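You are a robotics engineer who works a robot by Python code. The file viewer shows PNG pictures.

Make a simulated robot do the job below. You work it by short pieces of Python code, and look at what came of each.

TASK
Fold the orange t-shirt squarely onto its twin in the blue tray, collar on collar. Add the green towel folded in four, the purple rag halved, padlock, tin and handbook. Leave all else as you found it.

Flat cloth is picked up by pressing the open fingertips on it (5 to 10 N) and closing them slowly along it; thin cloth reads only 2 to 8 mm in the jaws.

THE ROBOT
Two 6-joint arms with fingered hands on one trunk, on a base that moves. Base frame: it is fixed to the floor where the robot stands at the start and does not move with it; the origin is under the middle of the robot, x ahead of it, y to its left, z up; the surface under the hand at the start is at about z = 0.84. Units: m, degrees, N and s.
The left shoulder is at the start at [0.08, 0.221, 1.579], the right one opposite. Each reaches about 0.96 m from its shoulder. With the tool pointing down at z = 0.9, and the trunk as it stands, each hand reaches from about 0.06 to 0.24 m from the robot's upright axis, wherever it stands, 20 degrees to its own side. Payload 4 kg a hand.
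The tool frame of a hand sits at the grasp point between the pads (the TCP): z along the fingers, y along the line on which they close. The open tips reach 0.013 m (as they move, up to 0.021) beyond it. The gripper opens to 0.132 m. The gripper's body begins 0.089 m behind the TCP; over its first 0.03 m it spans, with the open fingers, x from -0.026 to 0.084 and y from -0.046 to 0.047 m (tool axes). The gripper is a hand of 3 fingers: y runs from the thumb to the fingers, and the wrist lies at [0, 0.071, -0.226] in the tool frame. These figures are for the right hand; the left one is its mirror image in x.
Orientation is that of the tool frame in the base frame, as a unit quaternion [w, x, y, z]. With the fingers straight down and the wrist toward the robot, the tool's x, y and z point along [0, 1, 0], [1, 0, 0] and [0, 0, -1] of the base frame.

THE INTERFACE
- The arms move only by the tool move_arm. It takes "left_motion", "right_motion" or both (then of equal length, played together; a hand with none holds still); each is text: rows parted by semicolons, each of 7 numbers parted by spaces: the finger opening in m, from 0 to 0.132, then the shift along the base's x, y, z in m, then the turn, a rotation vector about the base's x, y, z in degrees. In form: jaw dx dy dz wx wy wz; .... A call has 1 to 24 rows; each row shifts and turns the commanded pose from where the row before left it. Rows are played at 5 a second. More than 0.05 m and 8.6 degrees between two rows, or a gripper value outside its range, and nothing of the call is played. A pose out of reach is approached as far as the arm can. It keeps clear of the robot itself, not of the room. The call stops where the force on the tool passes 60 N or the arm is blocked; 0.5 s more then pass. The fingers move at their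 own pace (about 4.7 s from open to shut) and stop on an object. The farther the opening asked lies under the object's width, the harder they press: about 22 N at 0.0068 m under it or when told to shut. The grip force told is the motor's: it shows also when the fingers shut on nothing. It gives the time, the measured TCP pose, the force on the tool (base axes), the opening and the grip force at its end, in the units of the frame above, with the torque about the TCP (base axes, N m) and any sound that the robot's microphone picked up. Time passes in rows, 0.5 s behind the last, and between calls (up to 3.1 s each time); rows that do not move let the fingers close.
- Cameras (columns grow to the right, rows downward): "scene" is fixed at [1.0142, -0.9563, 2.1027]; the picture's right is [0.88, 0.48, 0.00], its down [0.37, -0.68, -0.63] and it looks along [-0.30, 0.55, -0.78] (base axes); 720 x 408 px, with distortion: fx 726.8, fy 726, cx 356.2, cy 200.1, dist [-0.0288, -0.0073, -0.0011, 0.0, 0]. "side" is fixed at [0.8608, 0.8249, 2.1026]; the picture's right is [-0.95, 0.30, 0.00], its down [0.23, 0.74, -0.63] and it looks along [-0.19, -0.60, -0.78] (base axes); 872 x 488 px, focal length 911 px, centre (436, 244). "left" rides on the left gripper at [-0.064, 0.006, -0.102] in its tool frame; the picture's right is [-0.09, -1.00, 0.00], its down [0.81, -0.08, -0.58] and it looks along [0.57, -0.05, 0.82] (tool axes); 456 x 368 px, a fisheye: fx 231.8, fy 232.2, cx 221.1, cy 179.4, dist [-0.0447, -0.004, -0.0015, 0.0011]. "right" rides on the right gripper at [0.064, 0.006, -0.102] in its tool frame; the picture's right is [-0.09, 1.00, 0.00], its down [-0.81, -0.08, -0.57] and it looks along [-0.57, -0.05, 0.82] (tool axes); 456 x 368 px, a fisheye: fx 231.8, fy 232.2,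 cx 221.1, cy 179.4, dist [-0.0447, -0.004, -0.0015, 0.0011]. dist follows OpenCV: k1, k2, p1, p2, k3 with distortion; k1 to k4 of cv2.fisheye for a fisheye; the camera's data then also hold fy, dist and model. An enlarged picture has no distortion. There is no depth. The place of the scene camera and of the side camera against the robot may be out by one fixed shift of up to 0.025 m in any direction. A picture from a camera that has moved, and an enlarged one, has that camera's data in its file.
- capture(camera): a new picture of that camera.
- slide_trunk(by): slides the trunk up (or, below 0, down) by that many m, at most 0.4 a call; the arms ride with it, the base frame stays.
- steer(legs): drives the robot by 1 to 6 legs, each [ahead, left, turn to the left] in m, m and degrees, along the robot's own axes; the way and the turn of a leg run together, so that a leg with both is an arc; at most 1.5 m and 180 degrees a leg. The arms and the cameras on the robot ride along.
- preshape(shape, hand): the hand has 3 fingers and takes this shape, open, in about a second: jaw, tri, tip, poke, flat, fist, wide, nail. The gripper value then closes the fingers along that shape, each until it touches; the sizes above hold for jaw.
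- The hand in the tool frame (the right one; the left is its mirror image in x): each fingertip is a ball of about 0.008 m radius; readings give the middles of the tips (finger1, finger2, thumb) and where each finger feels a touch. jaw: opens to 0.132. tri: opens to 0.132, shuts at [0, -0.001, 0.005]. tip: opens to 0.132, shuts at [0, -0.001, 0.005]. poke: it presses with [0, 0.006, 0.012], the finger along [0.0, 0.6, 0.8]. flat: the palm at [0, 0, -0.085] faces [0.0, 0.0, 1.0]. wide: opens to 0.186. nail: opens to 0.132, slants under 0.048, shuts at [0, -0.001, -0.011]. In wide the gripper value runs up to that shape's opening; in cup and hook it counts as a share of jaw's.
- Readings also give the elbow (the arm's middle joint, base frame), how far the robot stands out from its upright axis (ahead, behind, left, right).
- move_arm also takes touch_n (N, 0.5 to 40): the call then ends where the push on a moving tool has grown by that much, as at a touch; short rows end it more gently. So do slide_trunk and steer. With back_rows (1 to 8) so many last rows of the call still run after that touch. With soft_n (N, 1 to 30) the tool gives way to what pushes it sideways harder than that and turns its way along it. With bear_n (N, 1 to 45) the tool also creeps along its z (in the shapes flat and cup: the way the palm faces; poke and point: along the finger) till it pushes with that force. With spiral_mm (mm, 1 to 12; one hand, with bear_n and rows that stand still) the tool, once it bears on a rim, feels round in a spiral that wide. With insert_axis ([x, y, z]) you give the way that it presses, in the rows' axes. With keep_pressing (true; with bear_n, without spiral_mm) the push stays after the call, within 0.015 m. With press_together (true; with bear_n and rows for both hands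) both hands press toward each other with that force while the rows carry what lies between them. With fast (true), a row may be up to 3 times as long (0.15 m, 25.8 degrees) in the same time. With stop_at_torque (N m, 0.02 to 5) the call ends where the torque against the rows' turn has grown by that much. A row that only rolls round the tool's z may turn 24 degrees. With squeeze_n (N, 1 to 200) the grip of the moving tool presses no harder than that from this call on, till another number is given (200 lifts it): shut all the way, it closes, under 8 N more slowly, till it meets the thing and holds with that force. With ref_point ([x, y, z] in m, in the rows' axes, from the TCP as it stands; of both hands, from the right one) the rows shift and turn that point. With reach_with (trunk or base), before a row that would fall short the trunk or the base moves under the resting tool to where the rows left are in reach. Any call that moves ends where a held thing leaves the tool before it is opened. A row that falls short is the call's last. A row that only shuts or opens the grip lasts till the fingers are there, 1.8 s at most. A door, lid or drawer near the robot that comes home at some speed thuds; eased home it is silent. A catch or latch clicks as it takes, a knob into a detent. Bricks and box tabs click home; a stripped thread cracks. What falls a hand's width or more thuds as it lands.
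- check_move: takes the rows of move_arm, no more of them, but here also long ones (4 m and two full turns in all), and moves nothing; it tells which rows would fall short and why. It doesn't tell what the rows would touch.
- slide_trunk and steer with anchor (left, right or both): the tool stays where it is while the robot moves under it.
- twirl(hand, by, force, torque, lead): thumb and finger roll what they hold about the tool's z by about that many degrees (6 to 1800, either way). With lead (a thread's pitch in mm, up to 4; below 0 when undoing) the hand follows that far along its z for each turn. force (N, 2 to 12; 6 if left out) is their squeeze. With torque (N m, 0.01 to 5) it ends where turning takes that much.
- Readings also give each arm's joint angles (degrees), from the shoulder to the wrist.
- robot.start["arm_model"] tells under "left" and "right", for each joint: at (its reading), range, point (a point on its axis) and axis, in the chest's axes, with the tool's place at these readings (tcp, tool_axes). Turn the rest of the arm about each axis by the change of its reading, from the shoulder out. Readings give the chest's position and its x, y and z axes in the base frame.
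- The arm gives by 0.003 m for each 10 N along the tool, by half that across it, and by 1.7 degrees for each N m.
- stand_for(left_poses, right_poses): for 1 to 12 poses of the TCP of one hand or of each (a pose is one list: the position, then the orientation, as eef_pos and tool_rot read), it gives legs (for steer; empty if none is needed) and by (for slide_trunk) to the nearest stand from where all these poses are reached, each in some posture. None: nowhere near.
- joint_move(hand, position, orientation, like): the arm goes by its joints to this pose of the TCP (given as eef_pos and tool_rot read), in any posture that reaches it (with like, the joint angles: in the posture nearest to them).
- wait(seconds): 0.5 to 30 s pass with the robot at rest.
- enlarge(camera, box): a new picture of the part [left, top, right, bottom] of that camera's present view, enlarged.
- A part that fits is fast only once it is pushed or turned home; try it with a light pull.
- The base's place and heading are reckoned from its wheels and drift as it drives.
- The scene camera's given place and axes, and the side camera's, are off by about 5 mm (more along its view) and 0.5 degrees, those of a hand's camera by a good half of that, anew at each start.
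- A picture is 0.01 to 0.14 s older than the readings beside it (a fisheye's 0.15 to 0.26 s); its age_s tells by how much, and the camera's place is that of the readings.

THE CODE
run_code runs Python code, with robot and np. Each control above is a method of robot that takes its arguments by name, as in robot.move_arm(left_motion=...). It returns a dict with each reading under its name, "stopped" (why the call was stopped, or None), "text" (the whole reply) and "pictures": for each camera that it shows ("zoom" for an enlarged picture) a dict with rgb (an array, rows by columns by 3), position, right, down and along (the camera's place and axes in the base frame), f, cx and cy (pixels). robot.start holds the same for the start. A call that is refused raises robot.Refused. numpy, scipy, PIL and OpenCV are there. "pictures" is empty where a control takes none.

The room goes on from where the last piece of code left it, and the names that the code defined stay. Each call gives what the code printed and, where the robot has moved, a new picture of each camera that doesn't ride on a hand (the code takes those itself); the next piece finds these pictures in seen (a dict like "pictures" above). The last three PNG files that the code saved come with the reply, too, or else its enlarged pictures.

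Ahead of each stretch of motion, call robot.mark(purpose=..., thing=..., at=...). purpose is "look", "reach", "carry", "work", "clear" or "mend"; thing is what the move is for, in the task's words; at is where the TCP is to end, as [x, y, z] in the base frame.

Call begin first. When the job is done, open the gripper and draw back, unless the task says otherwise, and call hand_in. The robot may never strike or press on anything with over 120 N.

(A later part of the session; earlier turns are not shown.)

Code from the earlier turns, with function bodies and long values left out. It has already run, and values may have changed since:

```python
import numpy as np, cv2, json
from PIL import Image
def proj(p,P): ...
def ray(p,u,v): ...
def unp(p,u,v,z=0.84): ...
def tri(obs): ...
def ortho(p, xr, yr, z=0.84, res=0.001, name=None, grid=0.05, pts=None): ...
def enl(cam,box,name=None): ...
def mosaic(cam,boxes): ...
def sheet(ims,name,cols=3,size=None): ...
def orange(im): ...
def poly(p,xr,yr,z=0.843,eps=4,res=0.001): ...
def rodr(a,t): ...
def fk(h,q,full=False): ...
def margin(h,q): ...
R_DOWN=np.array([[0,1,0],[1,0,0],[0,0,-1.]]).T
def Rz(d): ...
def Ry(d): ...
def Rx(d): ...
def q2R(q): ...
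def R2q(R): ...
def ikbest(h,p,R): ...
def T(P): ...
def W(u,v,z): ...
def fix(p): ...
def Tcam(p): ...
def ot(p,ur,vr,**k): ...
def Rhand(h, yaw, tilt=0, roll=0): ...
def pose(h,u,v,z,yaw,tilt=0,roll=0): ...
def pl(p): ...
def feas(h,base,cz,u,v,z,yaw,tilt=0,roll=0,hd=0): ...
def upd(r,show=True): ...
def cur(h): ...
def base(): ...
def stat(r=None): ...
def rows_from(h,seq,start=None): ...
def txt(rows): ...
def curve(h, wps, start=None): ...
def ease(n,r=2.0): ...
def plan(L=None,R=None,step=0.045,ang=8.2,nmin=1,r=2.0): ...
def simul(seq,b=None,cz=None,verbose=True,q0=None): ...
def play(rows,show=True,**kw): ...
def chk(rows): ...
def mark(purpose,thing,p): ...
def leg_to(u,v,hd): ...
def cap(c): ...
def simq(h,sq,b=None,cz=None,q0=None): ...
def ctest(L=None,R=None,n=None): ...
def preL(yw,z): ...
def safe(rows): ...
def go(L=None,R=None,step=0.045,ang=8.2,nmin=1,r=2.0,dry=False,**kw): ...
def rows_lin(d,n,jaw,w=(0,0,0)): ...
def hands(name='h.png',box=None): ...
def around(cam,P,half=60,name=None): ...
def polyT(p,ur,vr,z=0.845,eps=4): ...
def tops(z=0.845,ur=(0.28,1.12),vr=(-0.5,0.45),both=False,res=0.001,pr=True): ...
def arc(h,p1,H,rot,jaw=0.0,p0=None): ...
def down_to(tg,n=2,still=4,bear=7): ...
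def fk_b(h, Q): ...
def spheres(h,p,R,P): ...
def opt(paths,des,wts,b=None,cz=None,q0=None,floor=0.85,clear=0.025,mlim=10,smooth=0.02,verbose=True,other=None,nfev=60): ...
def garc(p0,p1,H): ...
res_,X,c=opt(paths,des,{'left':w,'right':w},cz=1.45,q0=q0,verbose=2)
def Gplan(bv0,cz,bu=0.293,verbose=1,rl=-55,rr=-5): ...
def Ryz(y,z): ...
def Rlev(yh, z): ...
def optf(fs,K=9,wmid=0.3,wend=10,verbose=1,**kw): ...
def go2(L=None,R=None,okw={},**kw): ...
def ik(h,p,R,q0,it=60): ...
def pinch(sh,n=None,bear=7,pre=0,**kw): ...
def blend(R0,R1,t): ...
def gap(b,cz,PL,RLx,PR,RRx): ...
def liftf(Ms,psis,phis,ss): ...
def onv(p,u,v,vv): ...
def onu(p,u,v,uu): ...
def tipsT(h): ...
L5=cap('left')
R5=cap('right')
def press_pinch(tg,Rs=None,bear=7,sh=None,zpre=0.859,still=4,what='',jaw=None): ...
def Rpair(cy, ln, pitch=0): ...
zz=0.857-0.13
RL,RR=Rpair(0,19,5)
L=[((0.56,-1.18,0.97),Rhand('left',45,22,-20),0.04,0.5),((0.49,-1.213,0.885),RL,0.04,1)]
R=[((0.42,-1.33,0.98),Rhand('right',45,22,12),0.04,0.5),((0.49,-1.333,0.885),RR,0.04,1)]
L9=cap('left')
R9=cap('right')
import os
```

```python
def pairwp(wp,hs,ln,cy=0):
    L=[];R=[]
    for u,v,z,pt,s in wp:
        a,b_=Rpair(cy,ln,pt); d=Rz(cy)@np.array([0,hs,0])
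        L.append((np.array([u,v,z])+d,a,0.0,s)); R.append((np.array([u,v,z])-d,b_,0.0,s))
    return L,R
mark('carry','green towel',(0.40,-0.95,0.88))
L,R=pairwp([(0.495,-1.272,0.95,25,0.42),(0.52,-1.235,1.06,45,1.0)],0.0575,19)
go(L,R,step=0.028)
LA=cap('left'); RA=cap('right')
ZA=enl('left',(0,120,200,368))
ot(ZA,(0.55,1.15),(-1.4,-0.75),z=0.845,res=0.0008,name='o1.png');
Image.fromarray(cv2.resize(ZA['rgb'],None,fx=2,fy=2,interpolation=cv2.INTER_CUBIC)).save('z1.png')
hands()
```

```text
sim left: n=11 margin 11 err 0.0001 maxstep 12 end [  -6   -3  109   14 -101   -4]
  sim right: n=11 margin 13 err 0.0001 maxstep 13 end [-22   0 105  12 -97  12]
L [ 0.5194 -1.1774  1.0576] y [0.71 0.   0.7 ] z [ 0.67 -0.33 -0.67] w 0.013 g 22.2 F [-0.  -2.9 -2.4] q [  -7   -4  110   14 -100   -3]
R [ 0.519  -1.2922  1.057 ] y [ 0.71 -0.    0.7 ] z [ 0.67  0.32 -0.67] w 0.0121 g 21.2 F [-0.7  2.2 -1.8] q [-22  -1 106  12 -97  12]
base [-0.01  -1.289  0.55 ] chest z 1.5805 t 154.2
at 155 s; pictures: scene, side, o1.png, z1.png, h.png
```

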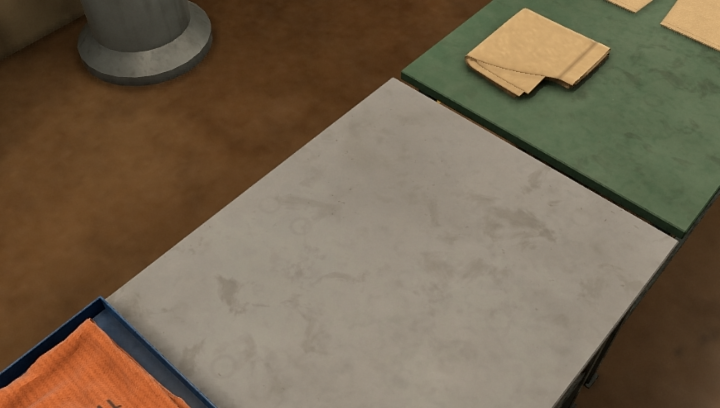

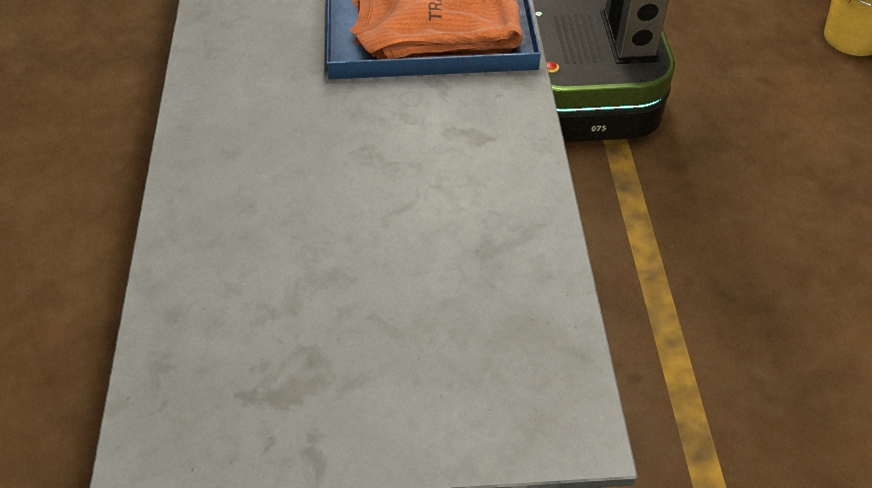

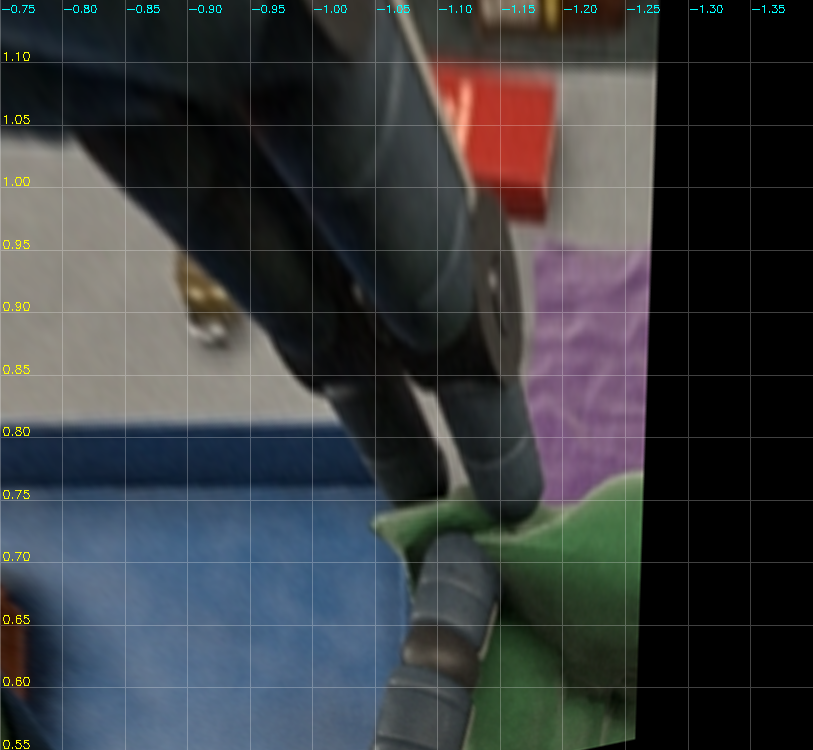

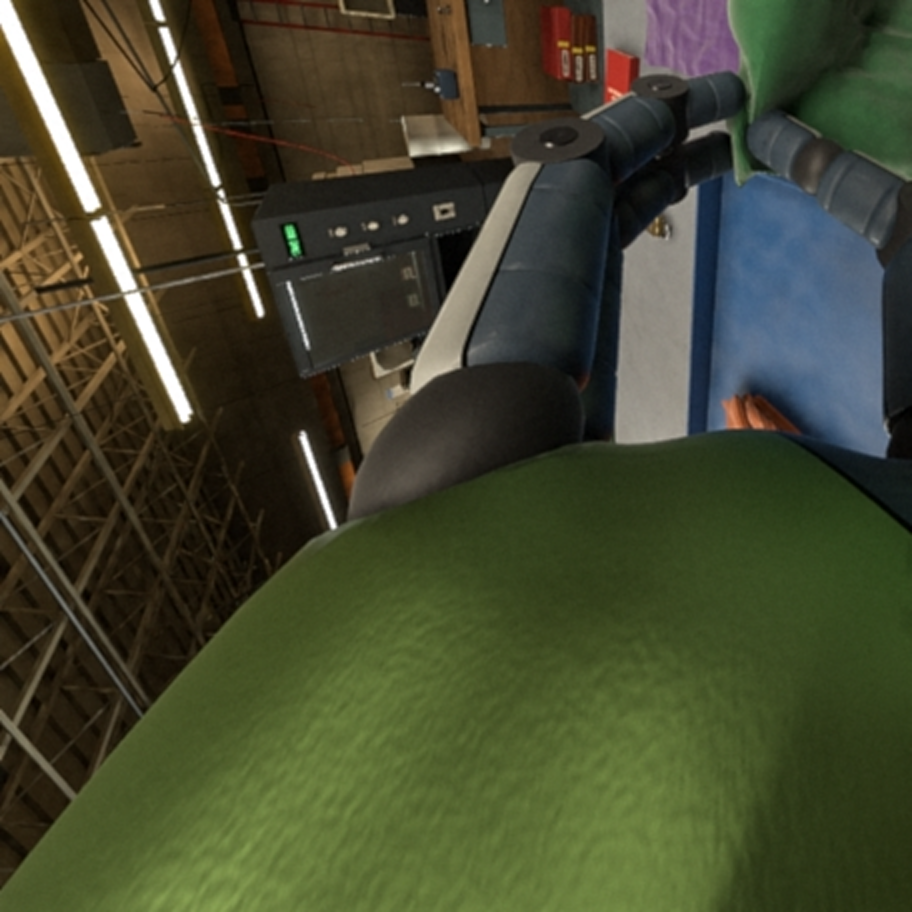

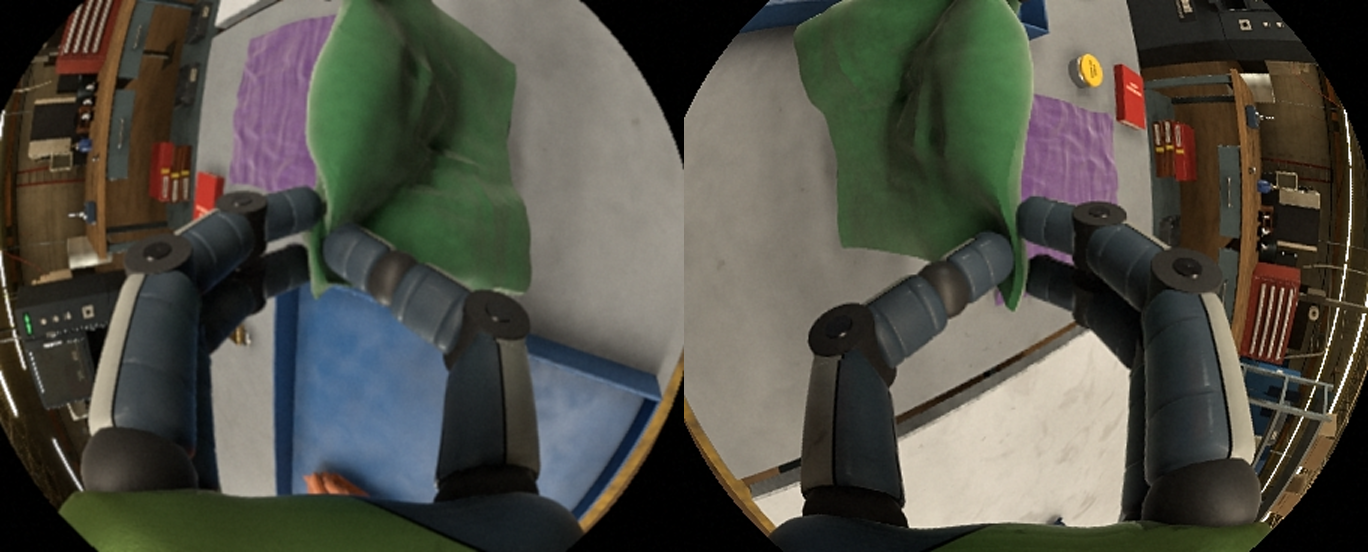

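```python
ZB=enl('right',(235,15,330,100))
Image.fromarray(np.rot90(cv2.resize(ZB['rgb'],None,fx=2,fy=2,interpolation=cv2.INTER_CUBIC))).save('z1.png')
ot(ZB,(0.75,1.15),(-1.3,-0.9),z=0.862,res=0.0005,name='o1.png');
a=enl('left',(170,0,380,215)); b_=enl('right',(60,0,260,215))
sheet([cv2.resize(x['rgb'],None,fx=1.5,fy=1.5,interpolation=cv2.INTER_CUBIC) for x in(a,b_)],'s.png',cols=2)
```

```text
at 155 s; pictures: z1.png, o1.png, s.png
```

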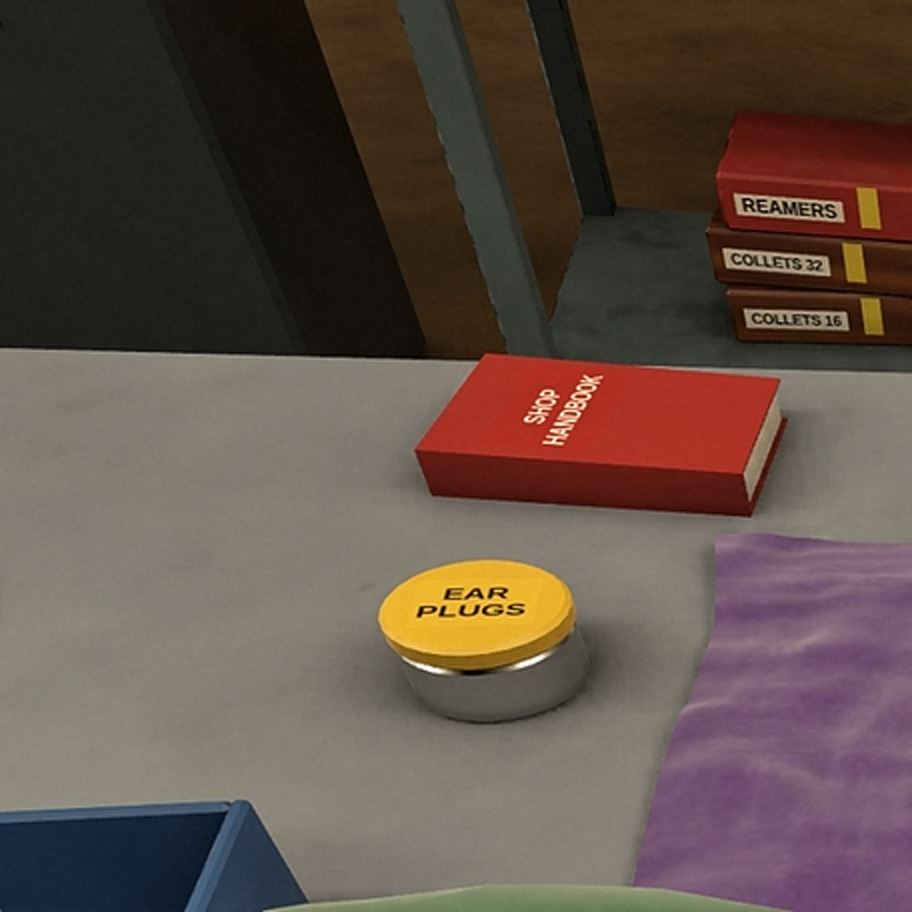

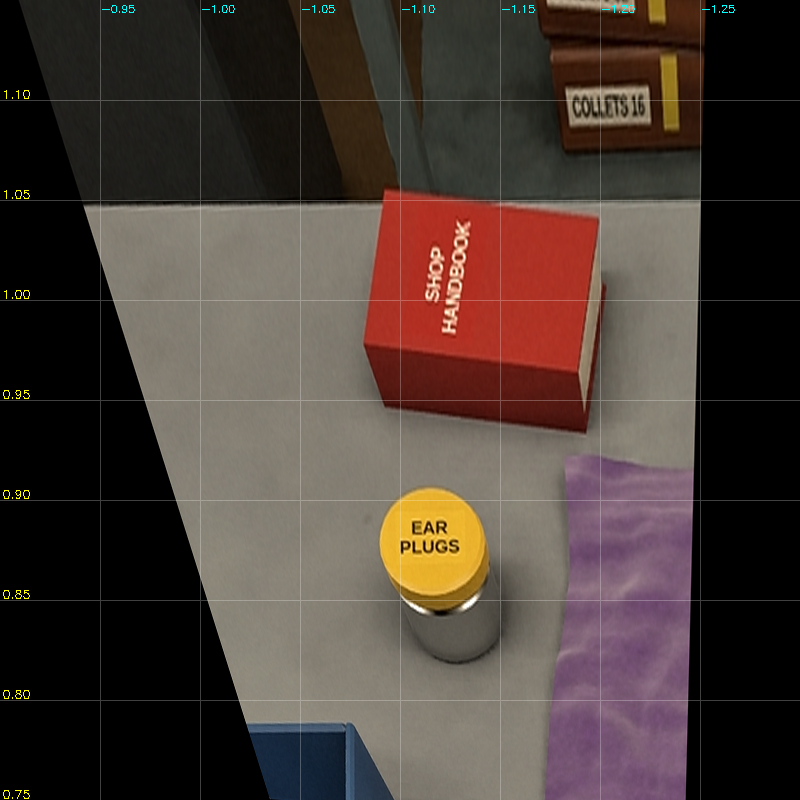

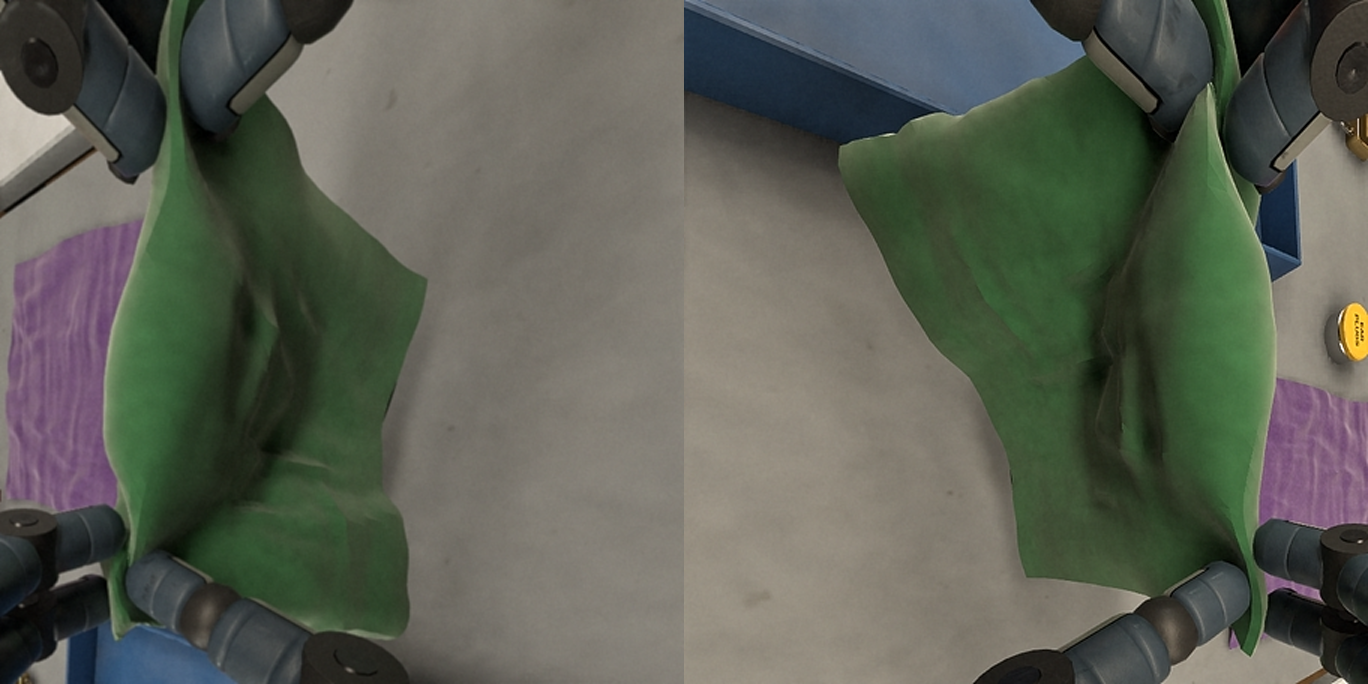

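```python
for bv in (-1.15,-1.08,-1.0):
    for (u,z,pt) in ((0.55,1.06,45),(0.50,0.975,40),(0.39,0.888,30)):
        a,b_=Rpair(0,19,pt); g=gap((-0.01,bv,0),1.58,(u,-0.875+0.0575,z),a,(u,-0.875-0.0575,z),b_); print(bv,u,z,g and (g[0],g[2]))
print()
for b in ((0.2,-1.15,0),(0.24,-1.15,0)):
  for cz in (1.33,1.38,1.42):
    print(b,cz,gap(b,cz,(0.71,-1.285,0.857),Rhand('left',90,0),(0.93,-1.295,0.857),Rhand('right',92,3)))
    print('      up',gap(b,cz,(0.62,-1.12,1.03),Rhand('left',100,15,-15),(0.84,-1.12,1.03),Rhand('right',100,15,-15)))
    print('      end',gap(b,cz,(0.51,-0.97,0.87),Rhand('left',100,0,-15),(0.73,-0.97,0.87),Rhand('right',100,0,-15)))
```

```text
-1.15 0.55 1.06 (0.007, {'left': (8, [26, 7, 97, 15, -107, -35]), 'right': (30, [-44, 24, 74, 8, -85, 31])})
-1.15 0.5 0.975 (0.007, {'left': (15, [28, 2, 90, 12, -100, -39]), 'right': (38, [-46, 21, 66, 12, -77, 32])})
-1.15 0.39 0.888 (0.007, {'left': (17, [34, -5, 85, 6, -98, -45]), 'right': (43, [-53, 15, 60, 19, -72, 36])})
-1.08 0.55 1.06 (0.007, {'left': (9, [17, 3, 102, 15, -106, -25]), 'right': (25, [-37, 16, 85, 10, -90, 26])})
-1.08 0.5 0.975 (0.007, {'left': (16, [18, -2, 95, 13, -99, -29]), 'right': (33, [-40, 12, 78, 12, -82, 27])})
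-1.08 0.39 0.888 (0.007, {'left': (19, [22, -10, 90, 9, -96, -34]), 'right': (38, [-47, 6, 73, 19, -77, 32])})
-1.0 0.55 1.06 (0.007, {'left': (12, [5, 1, 104, 15, -103, -14]), 'right': (21, [-29, 9, 94, 11, -94, 18])})
-1.0 0.5 0.975 (0.007, {'left': (19, [6, -4, 97, 14, -96, -17]), 'right': (29, [-31, 5, 87, 13, -86, 19])})
-1.0 0.39 0.888 (0.007, {'left': (22, [7, -13, 93, 13, -93, -19]), 'right': (34, [-38, -3, 83, 19, -81, 23])})

(0.2, -1.15, 0) 1.33 (0.043, (np.int64(8), np.int64(3)), {'left': (29, [-33, 24, 86, 33, -86, 128]), 'right': (26, [0, 46, 47, 40, -89, 92])})
      up (0.022, (np.int64(14), np.int64(4)), {'left': (5, [-14, 3, 142, 45, -99, 139]), 'right': (13, [-26, 39, 92, 15, -102, 125])})
      end (0.089, (np.int64(10), np.int64(9)), {'left': (1, [21, -20, 134, 60, -114, 107]), 'right': (30, [-41, 36, 70, 14, -84, 142])})
(0.2, -1.15, 0) 1.38 (0.055, (np.int64(7), np.int64(3)), {'left': (36, [-33, 22, 80, 33, -79, 124]), 'right': (33, [0, 48, 35, 41, -81, 85])})
      up (0.034, (np.int64(14), np.int64(4)), {'left': (8, [-14, -4, 139, 44, -91, 131]), 'right': (19, [-26, 35, 89, 15, -96, 123])})
      end (0.089, (np.int64(10), np.int64(9)), {'left': (6, [21, -22, 127, 57, -109, 99]), 'right': (32, [-41, 35, 63, 14, -77, 140])})
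(0.2, -1.15, 0) 1.42 None
      up (0.043, (np.int64(9), np.int64(4)), {'left': (12, [-14, -8, 135, 44, -86, 125]), 'right': (25, [-26, 32, 87, 15, -90, 122])})
      end (0.09, (np.int64(10), np.int64(9)), {'left': (10, [21, -22, 120, 56, -105, 93]), 'right': (34, [-42, 35, 56, 15, -70, 138])})
(0.24, -1.15, 0) 1.33 (0.032, (np.int64(8), np.int64(3)), {'left': (28, [-36, 19, 93, 32, -87, 131]), 'right': (21, [0, 37, 63, 40, -94, 97])})
      up None
      end None
(0.24, -1.15, 0) 1.38 (0.045, (np.int64(8), np.int64(3)), {'left': (35, [-36, 17, 87, 32, -80, 127]), 'right': (27, [0, 37, 55, 40, -88, 91])})
      up (0.031, (np.int64(14), np.int64(4)), {'left': (3, [-16, -9, 144, 43, -90, 132]), 'right': (16, [-28, 30, 98, 14, -99, 125])})
      end (0.089, (np.int64(10), np.int64(9)), {'left': (4, [25, -28, 131, 57, -111, 94]), 'right': (28, [-44, 30, 72, 13, -80, 144])})
(0.24, -1.15, 0) 1.42 (0.054, (np.int64(7), np.int64(3)), {'left': (40, [-36, 17, 81, 33, -75, 124]), 'right': (33, [0, 38, 46, 40, -82, 86])})
      up (0.042, (np.int64(14), np.int64(4)), {'left': (7, [-16, -14, 140, 43, -84, 126]), 'right': (22, [-28, 27, 95, 14, -93, 124])})
      end (0.089, (np.int64(10), np.int64(9)), {'left': (8, [25, -28, 124, 55, -107, 88]), 'right': (30, [-44, 29, 66, 13, -73, 142])})
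at 155 s; pictures: none, as the robot has not moved
```

```python
upd(robot.steer(legs=[[0.0,0.152,-0.4]]))
LB=cap('left'); RB=cap('right')
ot(LB,(0.28,0.85),(-1.2,-0.55),z=0.886,res=0.0008,name='o1.png');
ot(RB,(0.28,0.85),(-1.35,-0.7),z=0.886,res=0.0008,name='o2.png');
```

```text
L [ 0.5187 -1.0309  1.0573] y [ 0.71 -0.    0.71] z [ 0.66 -0.33 -0.67] w 0.013 g 22.2 F [-0.2 -2.7 -1.7] q [  -7   -4  110   14 -100   -3]
R [ 0.5175 -1.1457  1.0569] y [ 0.71 -0.01  0.7 ] z [ 0.67  0.31 -0.67] w 0.0121 g 22.2 F [-1.4  1.9 -2.8] q [-22  -1 106  12 -97  12]
base [-0.01 -1.14  0.15] chest z 1.5805 t 157.2
at 157 s; pictures: scene, side, o1.png, o2.png
```

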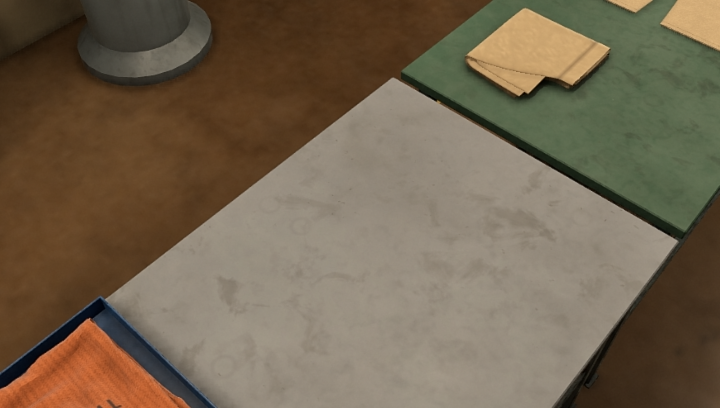

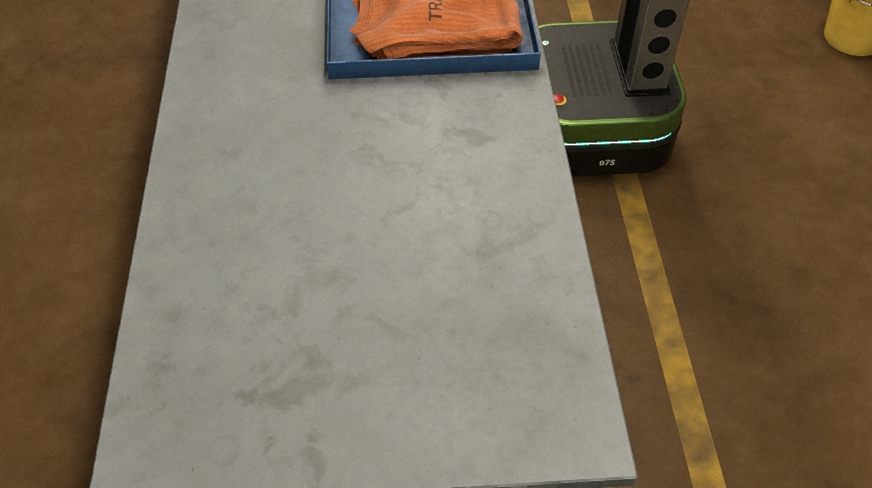

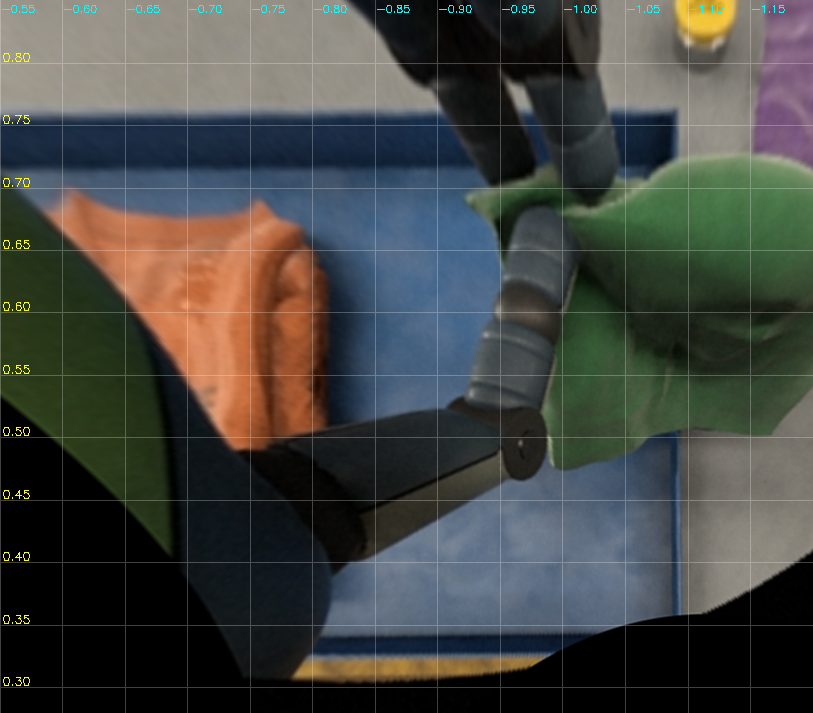

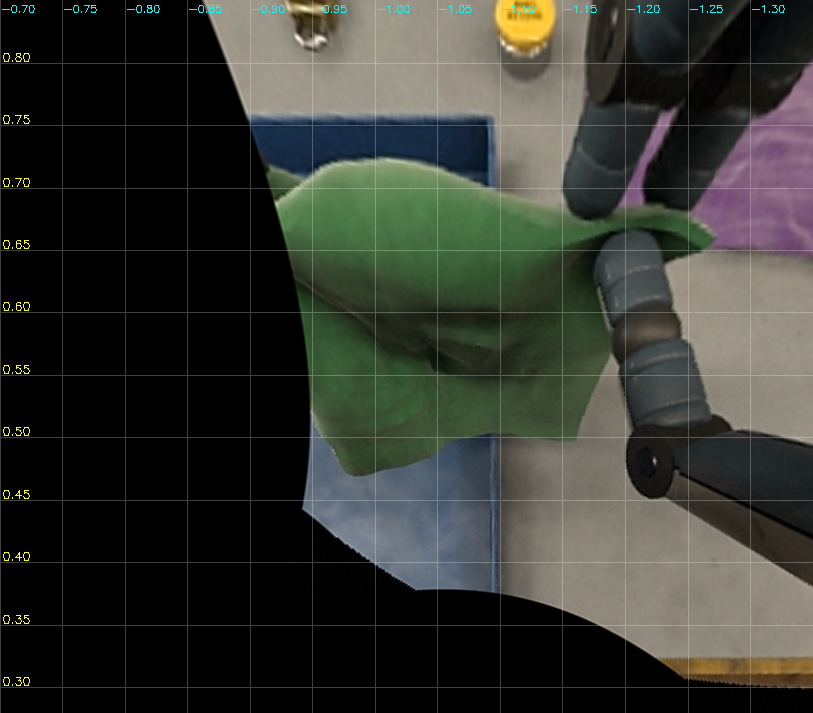

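```python
VC=-0.885
L,R=pairwp([(0.555,-0.96,1.055,45,0.25),(0.578,VC,1.02,44,0.46),(0.56,VC,0.98,42,0.56),(0.495,VC,0.95,38,0.72),(0.44,VC,0.914,34,0.87),(0.392,VC,0.888,30,1.0)],0.0585,19)
mark('carry','green towel',(0.392,VC+0.0585,0.888))
go(L,R,step=0.028)
LB=cap('left'); RB=cap('right')
ot(LB,(0.28,0.65),(-1.1,-0.65),z=0.852,res=0.0007,name='o1.png');
ot(RB,(0.28,0.65),(-1.1,-0.65),z=0.852,res=0.0007,name='o2.png');
hands()
```

```text
sim left: n=23 margin 11 err 0.0001 maxstep 4 end [ 30  -6  86   7 -97 -42]
  sim right: n=23 margin 19 err 0.0000 maxstep 6 end [-51  13  64  19 -73  35]
L [ 0.392  -0.8286  0.8882] y [ 0.86 -0.    0.5 ] z [ 0.47 -0.33 -0.82] w 0.0121 g 21.6 F [ 0.3 -3.2 -0.7] q [ 30  -8  88   7 -97 -42]
R [ 0.3917 -0.9443  0.8881] y [ 0.87 -0.    0.5 ] z [ 0.47  0.32 -0.82] w 0.0121 g 22.5 F [-0.3  2.7 -1.1] q [-51  11  66  19 -74  36]
base [-0.01 -1.14  0.15] chest z 1.5805 t 162.8
at 163 s; pictures: scene, side, o1.png, o2.png, h.png
```

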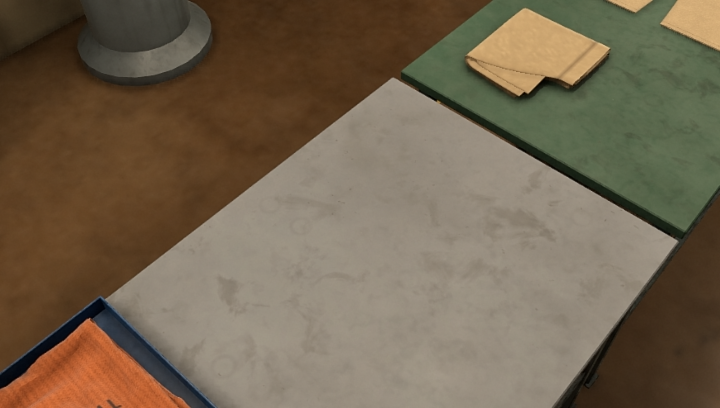

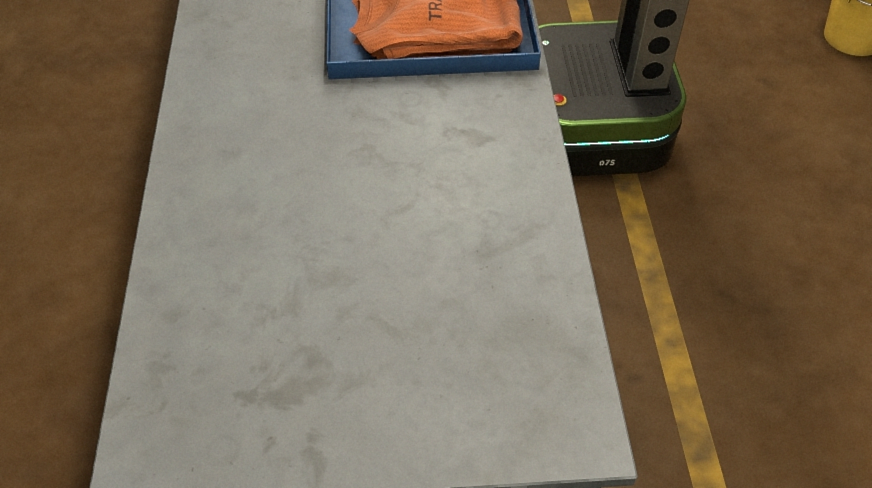

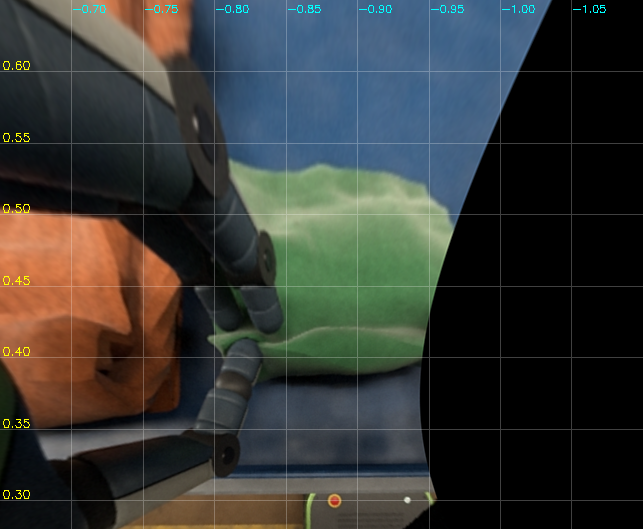

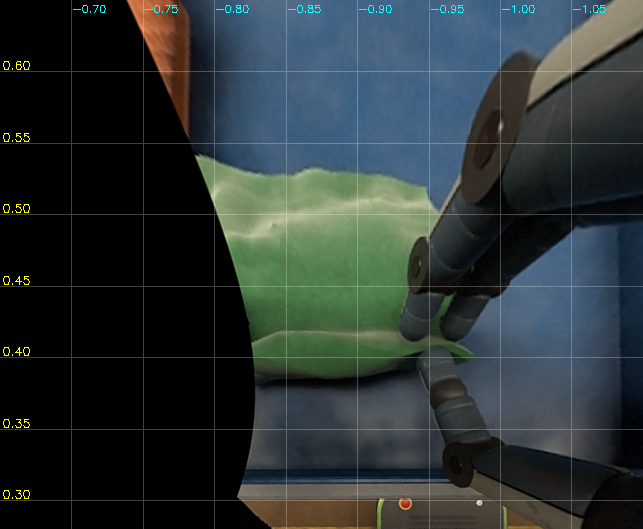

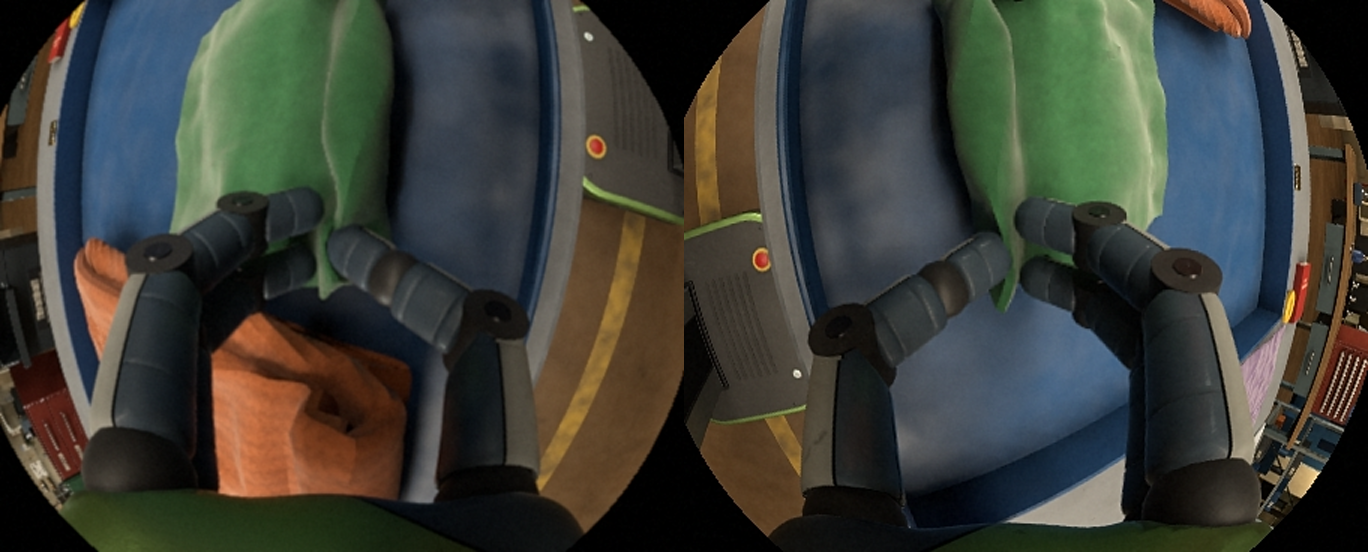

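```python
a,b_=Rpair(0,19,24)
def rel(h,R1,v):
    return [((0.378,v,0.894),R1,0.0,0.25),((0.366,v,0.899),R1,0.036,0.75),((0.362,v,0.945),Ry(-8)@R1,0.04,1.0)]
seq={h:[] for h in('left','right')}
for h,R1,v in(('left',a,-0.8275),('right',b_,-0.9445)):
    p0,R0_=cur(h)
    for t in (0.5,1.0): seq[h].append((p0+(np.array([0.378,v,0.894])-p0)*t,blend(R0_,R1,t),0.0))
    for t in np.linspace(0,1,6)[1:]: seq[h].append((np.array([0.378-0.014*t,v,0.894+0.007*t]),R1,0.012+0.026*t))
    for t in (0.3,0.7,1.0): seq[h].append((np.array([0.364-0.004*t,v,0.901+0.055*t]),Ry(-10*t)@R1,0.04))
rows={h:np.array(rows_from(h,s)) for h,s in seq.items()}; simul(seq)
if safe(rows):
    mark('clear','green towel',(0.36,-0.8275,0.956))
    play(rows)
    LB=cap('left'); RB=cap('right')
    ot(LB,(0.28,0.65),(-1.1,-0.65),z=0.855,res=0.0007,name='o1.png');
    ot(RB,(0.28,0.65),(-1.1,-0.65),z=0.855,res=0.0007,name='o2.png');
    hands()
```

```text
sim left: n=10 margin 10 err 0.0001 maxstep 6 end [  35  -14  105    8 -105  -46]
  sim right: n=10 margin 33 err 0.0000 maxstep 6 end [-56   5  85  15 -82  43]
L [ 0.3599 -0.8269  0.956 ] y [0.83 0.   0.55] z [ 0.52 -0.33 -0.79] w 0.0394 g 0.1 F [ 0.1 -0.8 -1.7] q [  35  -15  105    8 -105  -46]
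R [ 0.36   -0.9455  0.9557] y [0.83 0.   0.56] z [ 0.53  0.33 -0.79] w 0.0403 g 0.1 F [-1.1  0.  -2.1] q [-56   4  86  14 -82  43]
base [-0.01 -1.14  0.15] chest z 1.5805 t 165.3
at 165 s; pictures: scene, side, o1.png, o2.png, h.png
```

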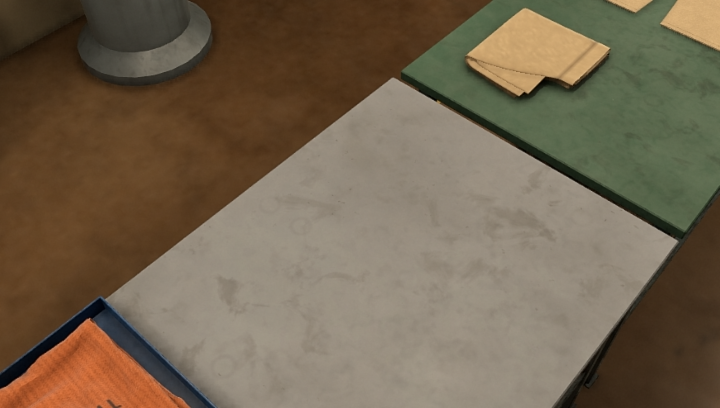

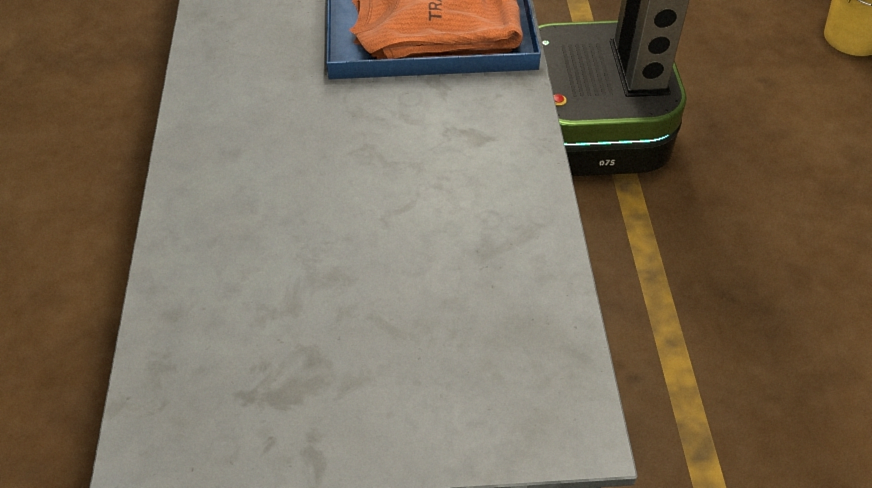

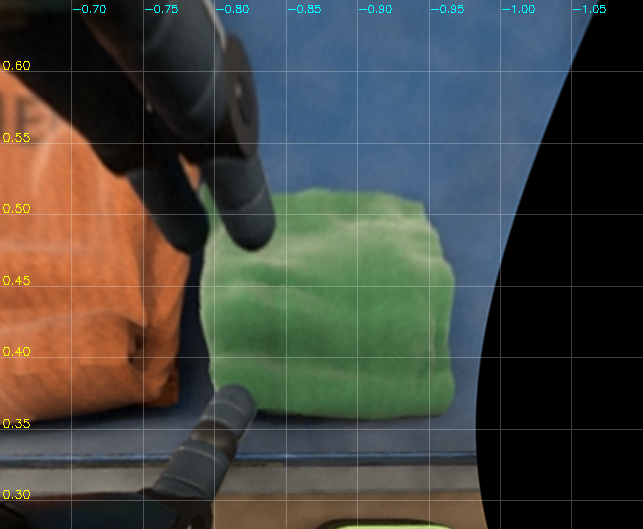

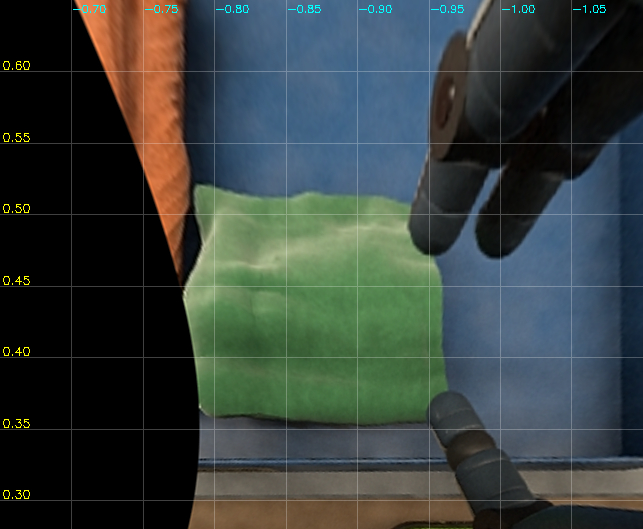

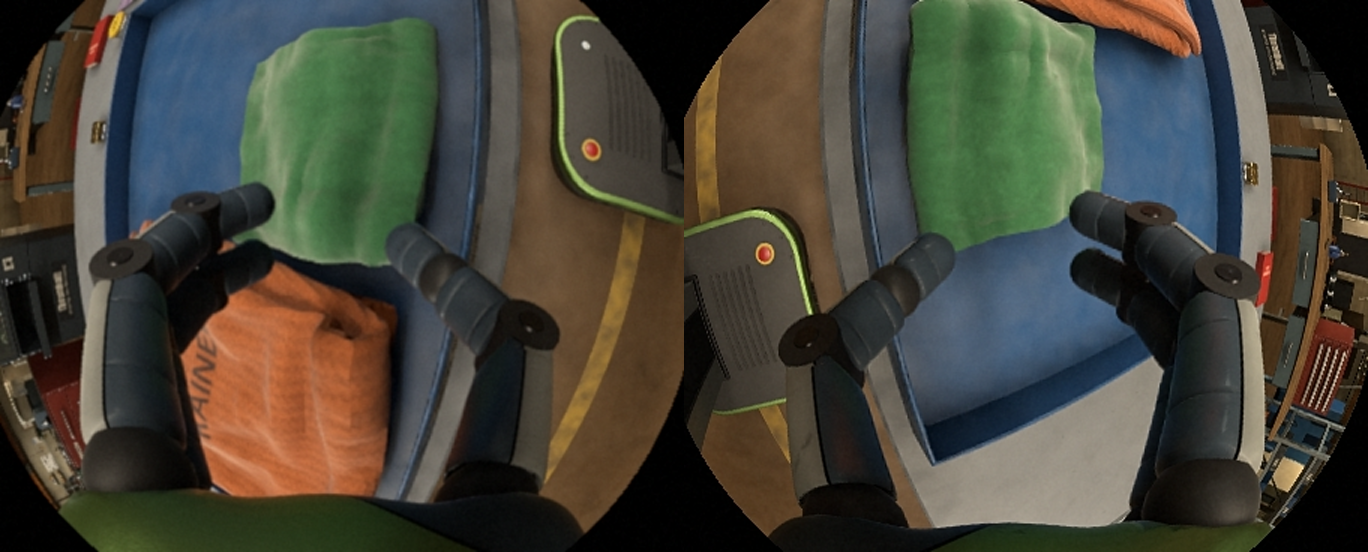

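```python
za=enl('left',(150,0,310,190)); zb=enl('right',(135,0,295,180)); zc=enl('left',(120,150,290,340))
sheet([cv2.resize(x['rgb'],None,fx=1.4,fy=1.4,interpolation=cv2.INTER_CUBIC) for x in(za,zb,zc)],'s.png',cols=3)
from scipy.ndimage import uniform_filter, gaussian_filter
import matplotlib; matplotlib.use('Agg'); import matplotlib.pyplot as plt
def sweep(ps,ur,vr,zs,res=0.001,win=21):
    sc=[]
    for z in zs:
        G=[]
        for p in ps:
            g=ortho(Tcam(p),ur,vr,z=z,res=res,grid=None).astype(np.float32); ok=g.sum(2)>20; g=np.log(g.mean(2)+10); g=gaussian_filter(g,0.8)-gaussian_filter(g,5); G.append(g*ok)
        s=0
        for i in range(len(G)):
            for j in range(i):
                s=s+uniform_filter(G[i]*G[j],win)/np.sqrt(np.maximum(uniform_filter(G[i]**2,win)*uniform_filter(G[j]**2,win),1e-12))
        sc.append(s)
    sc=gaussian_filter(np.array(sc),(0.7,3,3)); return np.asarray(zs)[sc.argmax(0)],sc.max(0)
H,c=sweep([za,zb],(0.33,0.54),(-0.99,-0.77),np.arange(0.835,0.92,0.002))
plt.figure(figsize=(8,7)); plt.imshow(np.where(c>0.3,H,np.nan),extent=(-0.77,-0.99,0.33,0.54),cmap='turbo',vmin=0.84,vmax=0.90); plt.colorbar(); plt.savefig('h1.png'); plt.close()
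```

```text
Traceback (most recent call last):
  File "code74", line 5, in <module>
    import matplotlib; matplotlib.use('Agg'); import matplotlib.pyplot as plt
    ^^^^^^^^^^^^^^^^^
ModuleNotFoundError: No module named 'matplotlib'
at 165 s; pictures: s.png
```

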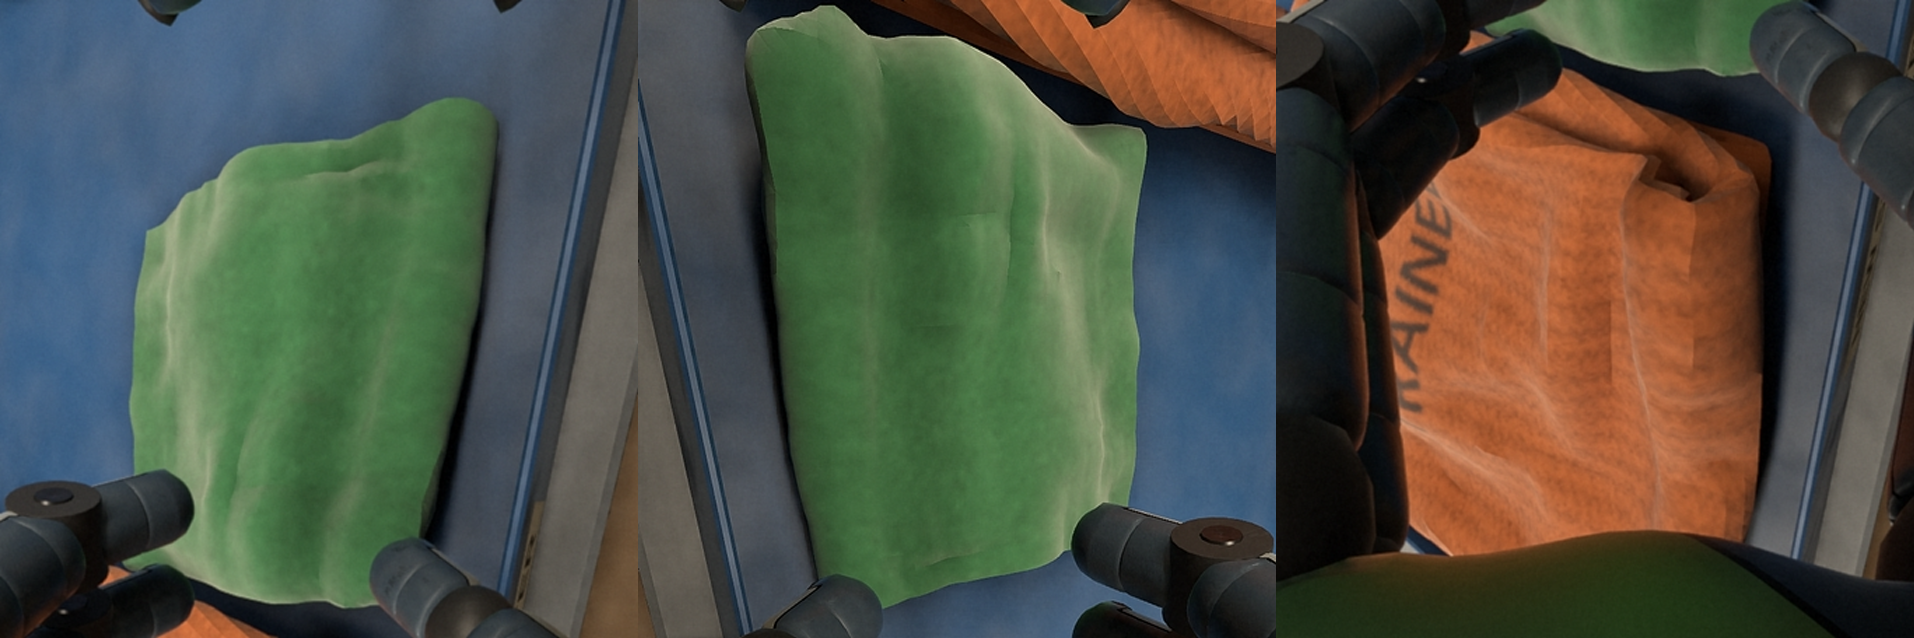

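```python
from scipy.ndimage import uniform_filter, gaussian_filter
def sweep(ps,ur,vr,zs,res=0.001,win=21):
    sc=[]
    for z in zs:
        G=[]
        for p in ps:
            g=ortho(Tcam(p),ur,vr,z=z,res=res,grid=None).astype(np.float32); ok=g.sum(2)>20; g=np.log(g.mean(2)+10); g=gaussian_filter(g,0.8)-gaussian_filter(g,5); G.append(g*ok)
        s=0;n=0
        for i in range(len(G)):
            for j in range(i):
                s=s+uniform_filter(G[i]*G[j],win)/np.sqrt(np.maximum(uniform_filter(G[i]**2,win)*uniform_filter(G[j]**2,win),1e-12)); n+=1
        sc.append(s/n)
    sc=gaussian_filter(np.array(sc),(0.7,3,3)); return np.asarray(zs)[sc.argmax(0)],sc.max(0)
def table(H,c,ur,vr,step=0.02,res=0.001,th=0.3):
    vs=np.arange(vr[1]-step/2,vr[0],-step); print('       '+' '.join(f'{-v*100:4.0f}' for v in vs))
    for u in np.arange(ur[1]-step/2,ur[0],-step):
        i=int((ur[1]-u)/res); print(f'{u:6.3f} '+' '.join((f'{(H[i,j]-0.84)*1000:4.0f}' if c[i,j]>th else '   .') for j in ((vr[1]-vs)/res).astype(int)))
ur,vr=(0.33,0.54),(-0.99,-0.77)
H,c=sweep([za,zb],ur,vr,np.arange(0.835,0.92,0.002)); table(H,c,ur,vr,0.015)
ur,vr=(0.33,0.6),(-0.82,-0.48)
H,c=sweep([L5,R5],ur,vr,np.arange(0.84,0.94,0.002),win=31); table(H,c,ur,vr,0.02,th=0.25)
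```

```text
78   79   81   82   84   85   87   88   90   91   93   94   96   97   99
 0.533    .    .    .    .   13    9   11   71   71    9   15    .    .   13   47
 0.518    .    .    .    .   27   23   15   73   73   21   19    .    .   15   -5
 0.503   67   17   -3   79    .   79   -5   31   23   29   27    .    .   27   33
 0.488   17   21   15   11    .   79    9   35   25   31   35   37   41   39   -1
 0.473    .   23   25   19    1   15   27   31   29   31   43    3   -1   71    7
 0.458   33   29   25    .   17   27   37   39   39   41   27   17   -5   77   11
 0.443   33   35   33   31   31   37   47   43   41   43   37   33   -5   79    7
 0.427   33   39   41   43   49   51   49   43   41   43   43   39   33   61   23
 0.412   33   43   45   49   61   63   61   45   41   39   41   29   29   61    9
 0.397   33   45   47   47   49   49   39   39   39   37   35   27   61   59    .
 0.382   17   23   49   51   55   53   43   41   39   39   31   27   59   59    .
 0.367   17   21   55   57   63   41   43   69   35   55   31   29   57   57    .
 0.352    .   27   29    7   63   73   77   77   77   79    .    .   55   55    .
 0.337    .   29   29    .   35    9    9    9   11   11   11   11   55   53    .
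         49   51   53   55   57   59   61   63   65   67   69   71   73   75   77   79   81
 0.590    .    .    .    .    .    .    .    .    .    .    .    .    .    .    .    .    .
 0.570   84    .    .    .    .    .    .    .    .    .    .    .    .    .    .    .    .
 0.550    .    .    .    .    .    .    .    .    .    .    .    .    .    .    .    .    .
 0.530    .    .   98    .    .   98   60    .    .    .    .    .    .    .    .    .    .
 0.510   64   80   80   74    .   56   60   60   60   52   48   72    .    .    .   18   66
 0.490   56   74   66    .   44   50   52   56   50   48   42   46   50   54   40   22   50
 0.470   48   54    .    .   56    0   46   58   52   48   42   42   46   36   40   96    .
 0.450   44   40    .   56   44   58   40   42   44   44   28   54   54   54   40   96   20
 0.430   44    .    .   52   40   40   56   44   46   30   52   54    2    8   32   28   78
 0.410   48    .    .   42   40   34   34   38   46   48   12   32   48   50   16   18   76
 0.390   36    .    .   46   42   42   34   42   46   48   46   54   66   62   52   14    8
 0.370    .    .   52   50   46   46   44   38   68   40   44   52   66   66   36   18   66
 0.350    .    .   50   48   46   46   44   38   30   38   42   52    .    0   70   70    8
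at 165 s; pictures: none, as the robot has not moved
```

```python
mark('look','green towel',(0.46,-1.035,0.92))
L=[((0.41,-0.93,0.955),Rx(10)@Ry(-28)@R_DOWN,0.04,0.5),((0.46,-1.035,0.92),Rx(38)@Ry(-22)@R_DOWN,0.04,1)]
R=[((0.52,-1.12,1.0),Rhand('right',30,35,20),0.04,0.5),((0.70,-1.27,1.04),Rhand('right',70,20,8),0.04,1)]
go2(L,R,okw=dict(mlim=6,wend={'left':10,'right':0.5},floor=0.895,clear=0.015))
LC=enl('left',(110,60,330,240),'z1.png')
Image.fromarray(np.rot90(cv2.resize(LC['rgb'],None,fx=2,fy=2,interpolation=cv2.INTER_CUBIC),2)).save('z1.png')
hands()
```

```text
cost 0.37 {'leftpos': 0.11, 'leftrot': 0.08, 'leftlim': 0.09, 'leftvel': 0.02, 'rightvel': 0.04} gap 0.014
  sim left: n=13 margin 3 err 0.0001 maxstep 12 end [ -35   16   59  -19 -112   40]
  sim right: n=13 margin 25 err 0.0001 maxstep 8 end [  1  32  57  45 -88  56]
L [ 0.4599 -1.0358  0.9196] y [ 0.93 -0.23  0.3 ] z [ 0.38  0.57 -0.73] w 0.0394 g 0.0 F [ 0.5 -0.3 -1. ] q [ -36   14   61  -19 -113   40]
R [ 0.6997 -1.2694  1.0394] y [ 0.39 -0.92  0.02] z [ 0.39  0.14 -0.91] w 0.0403 g 0.0 F [-0.7 -0.7 -1.3] q [  1  31  61  45 -89  57]
base [-0.01 -1.14  0.15] chest z 1.5805 t 169.4
at 169 s; pictures: scene, side, z1.png, h.png
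```

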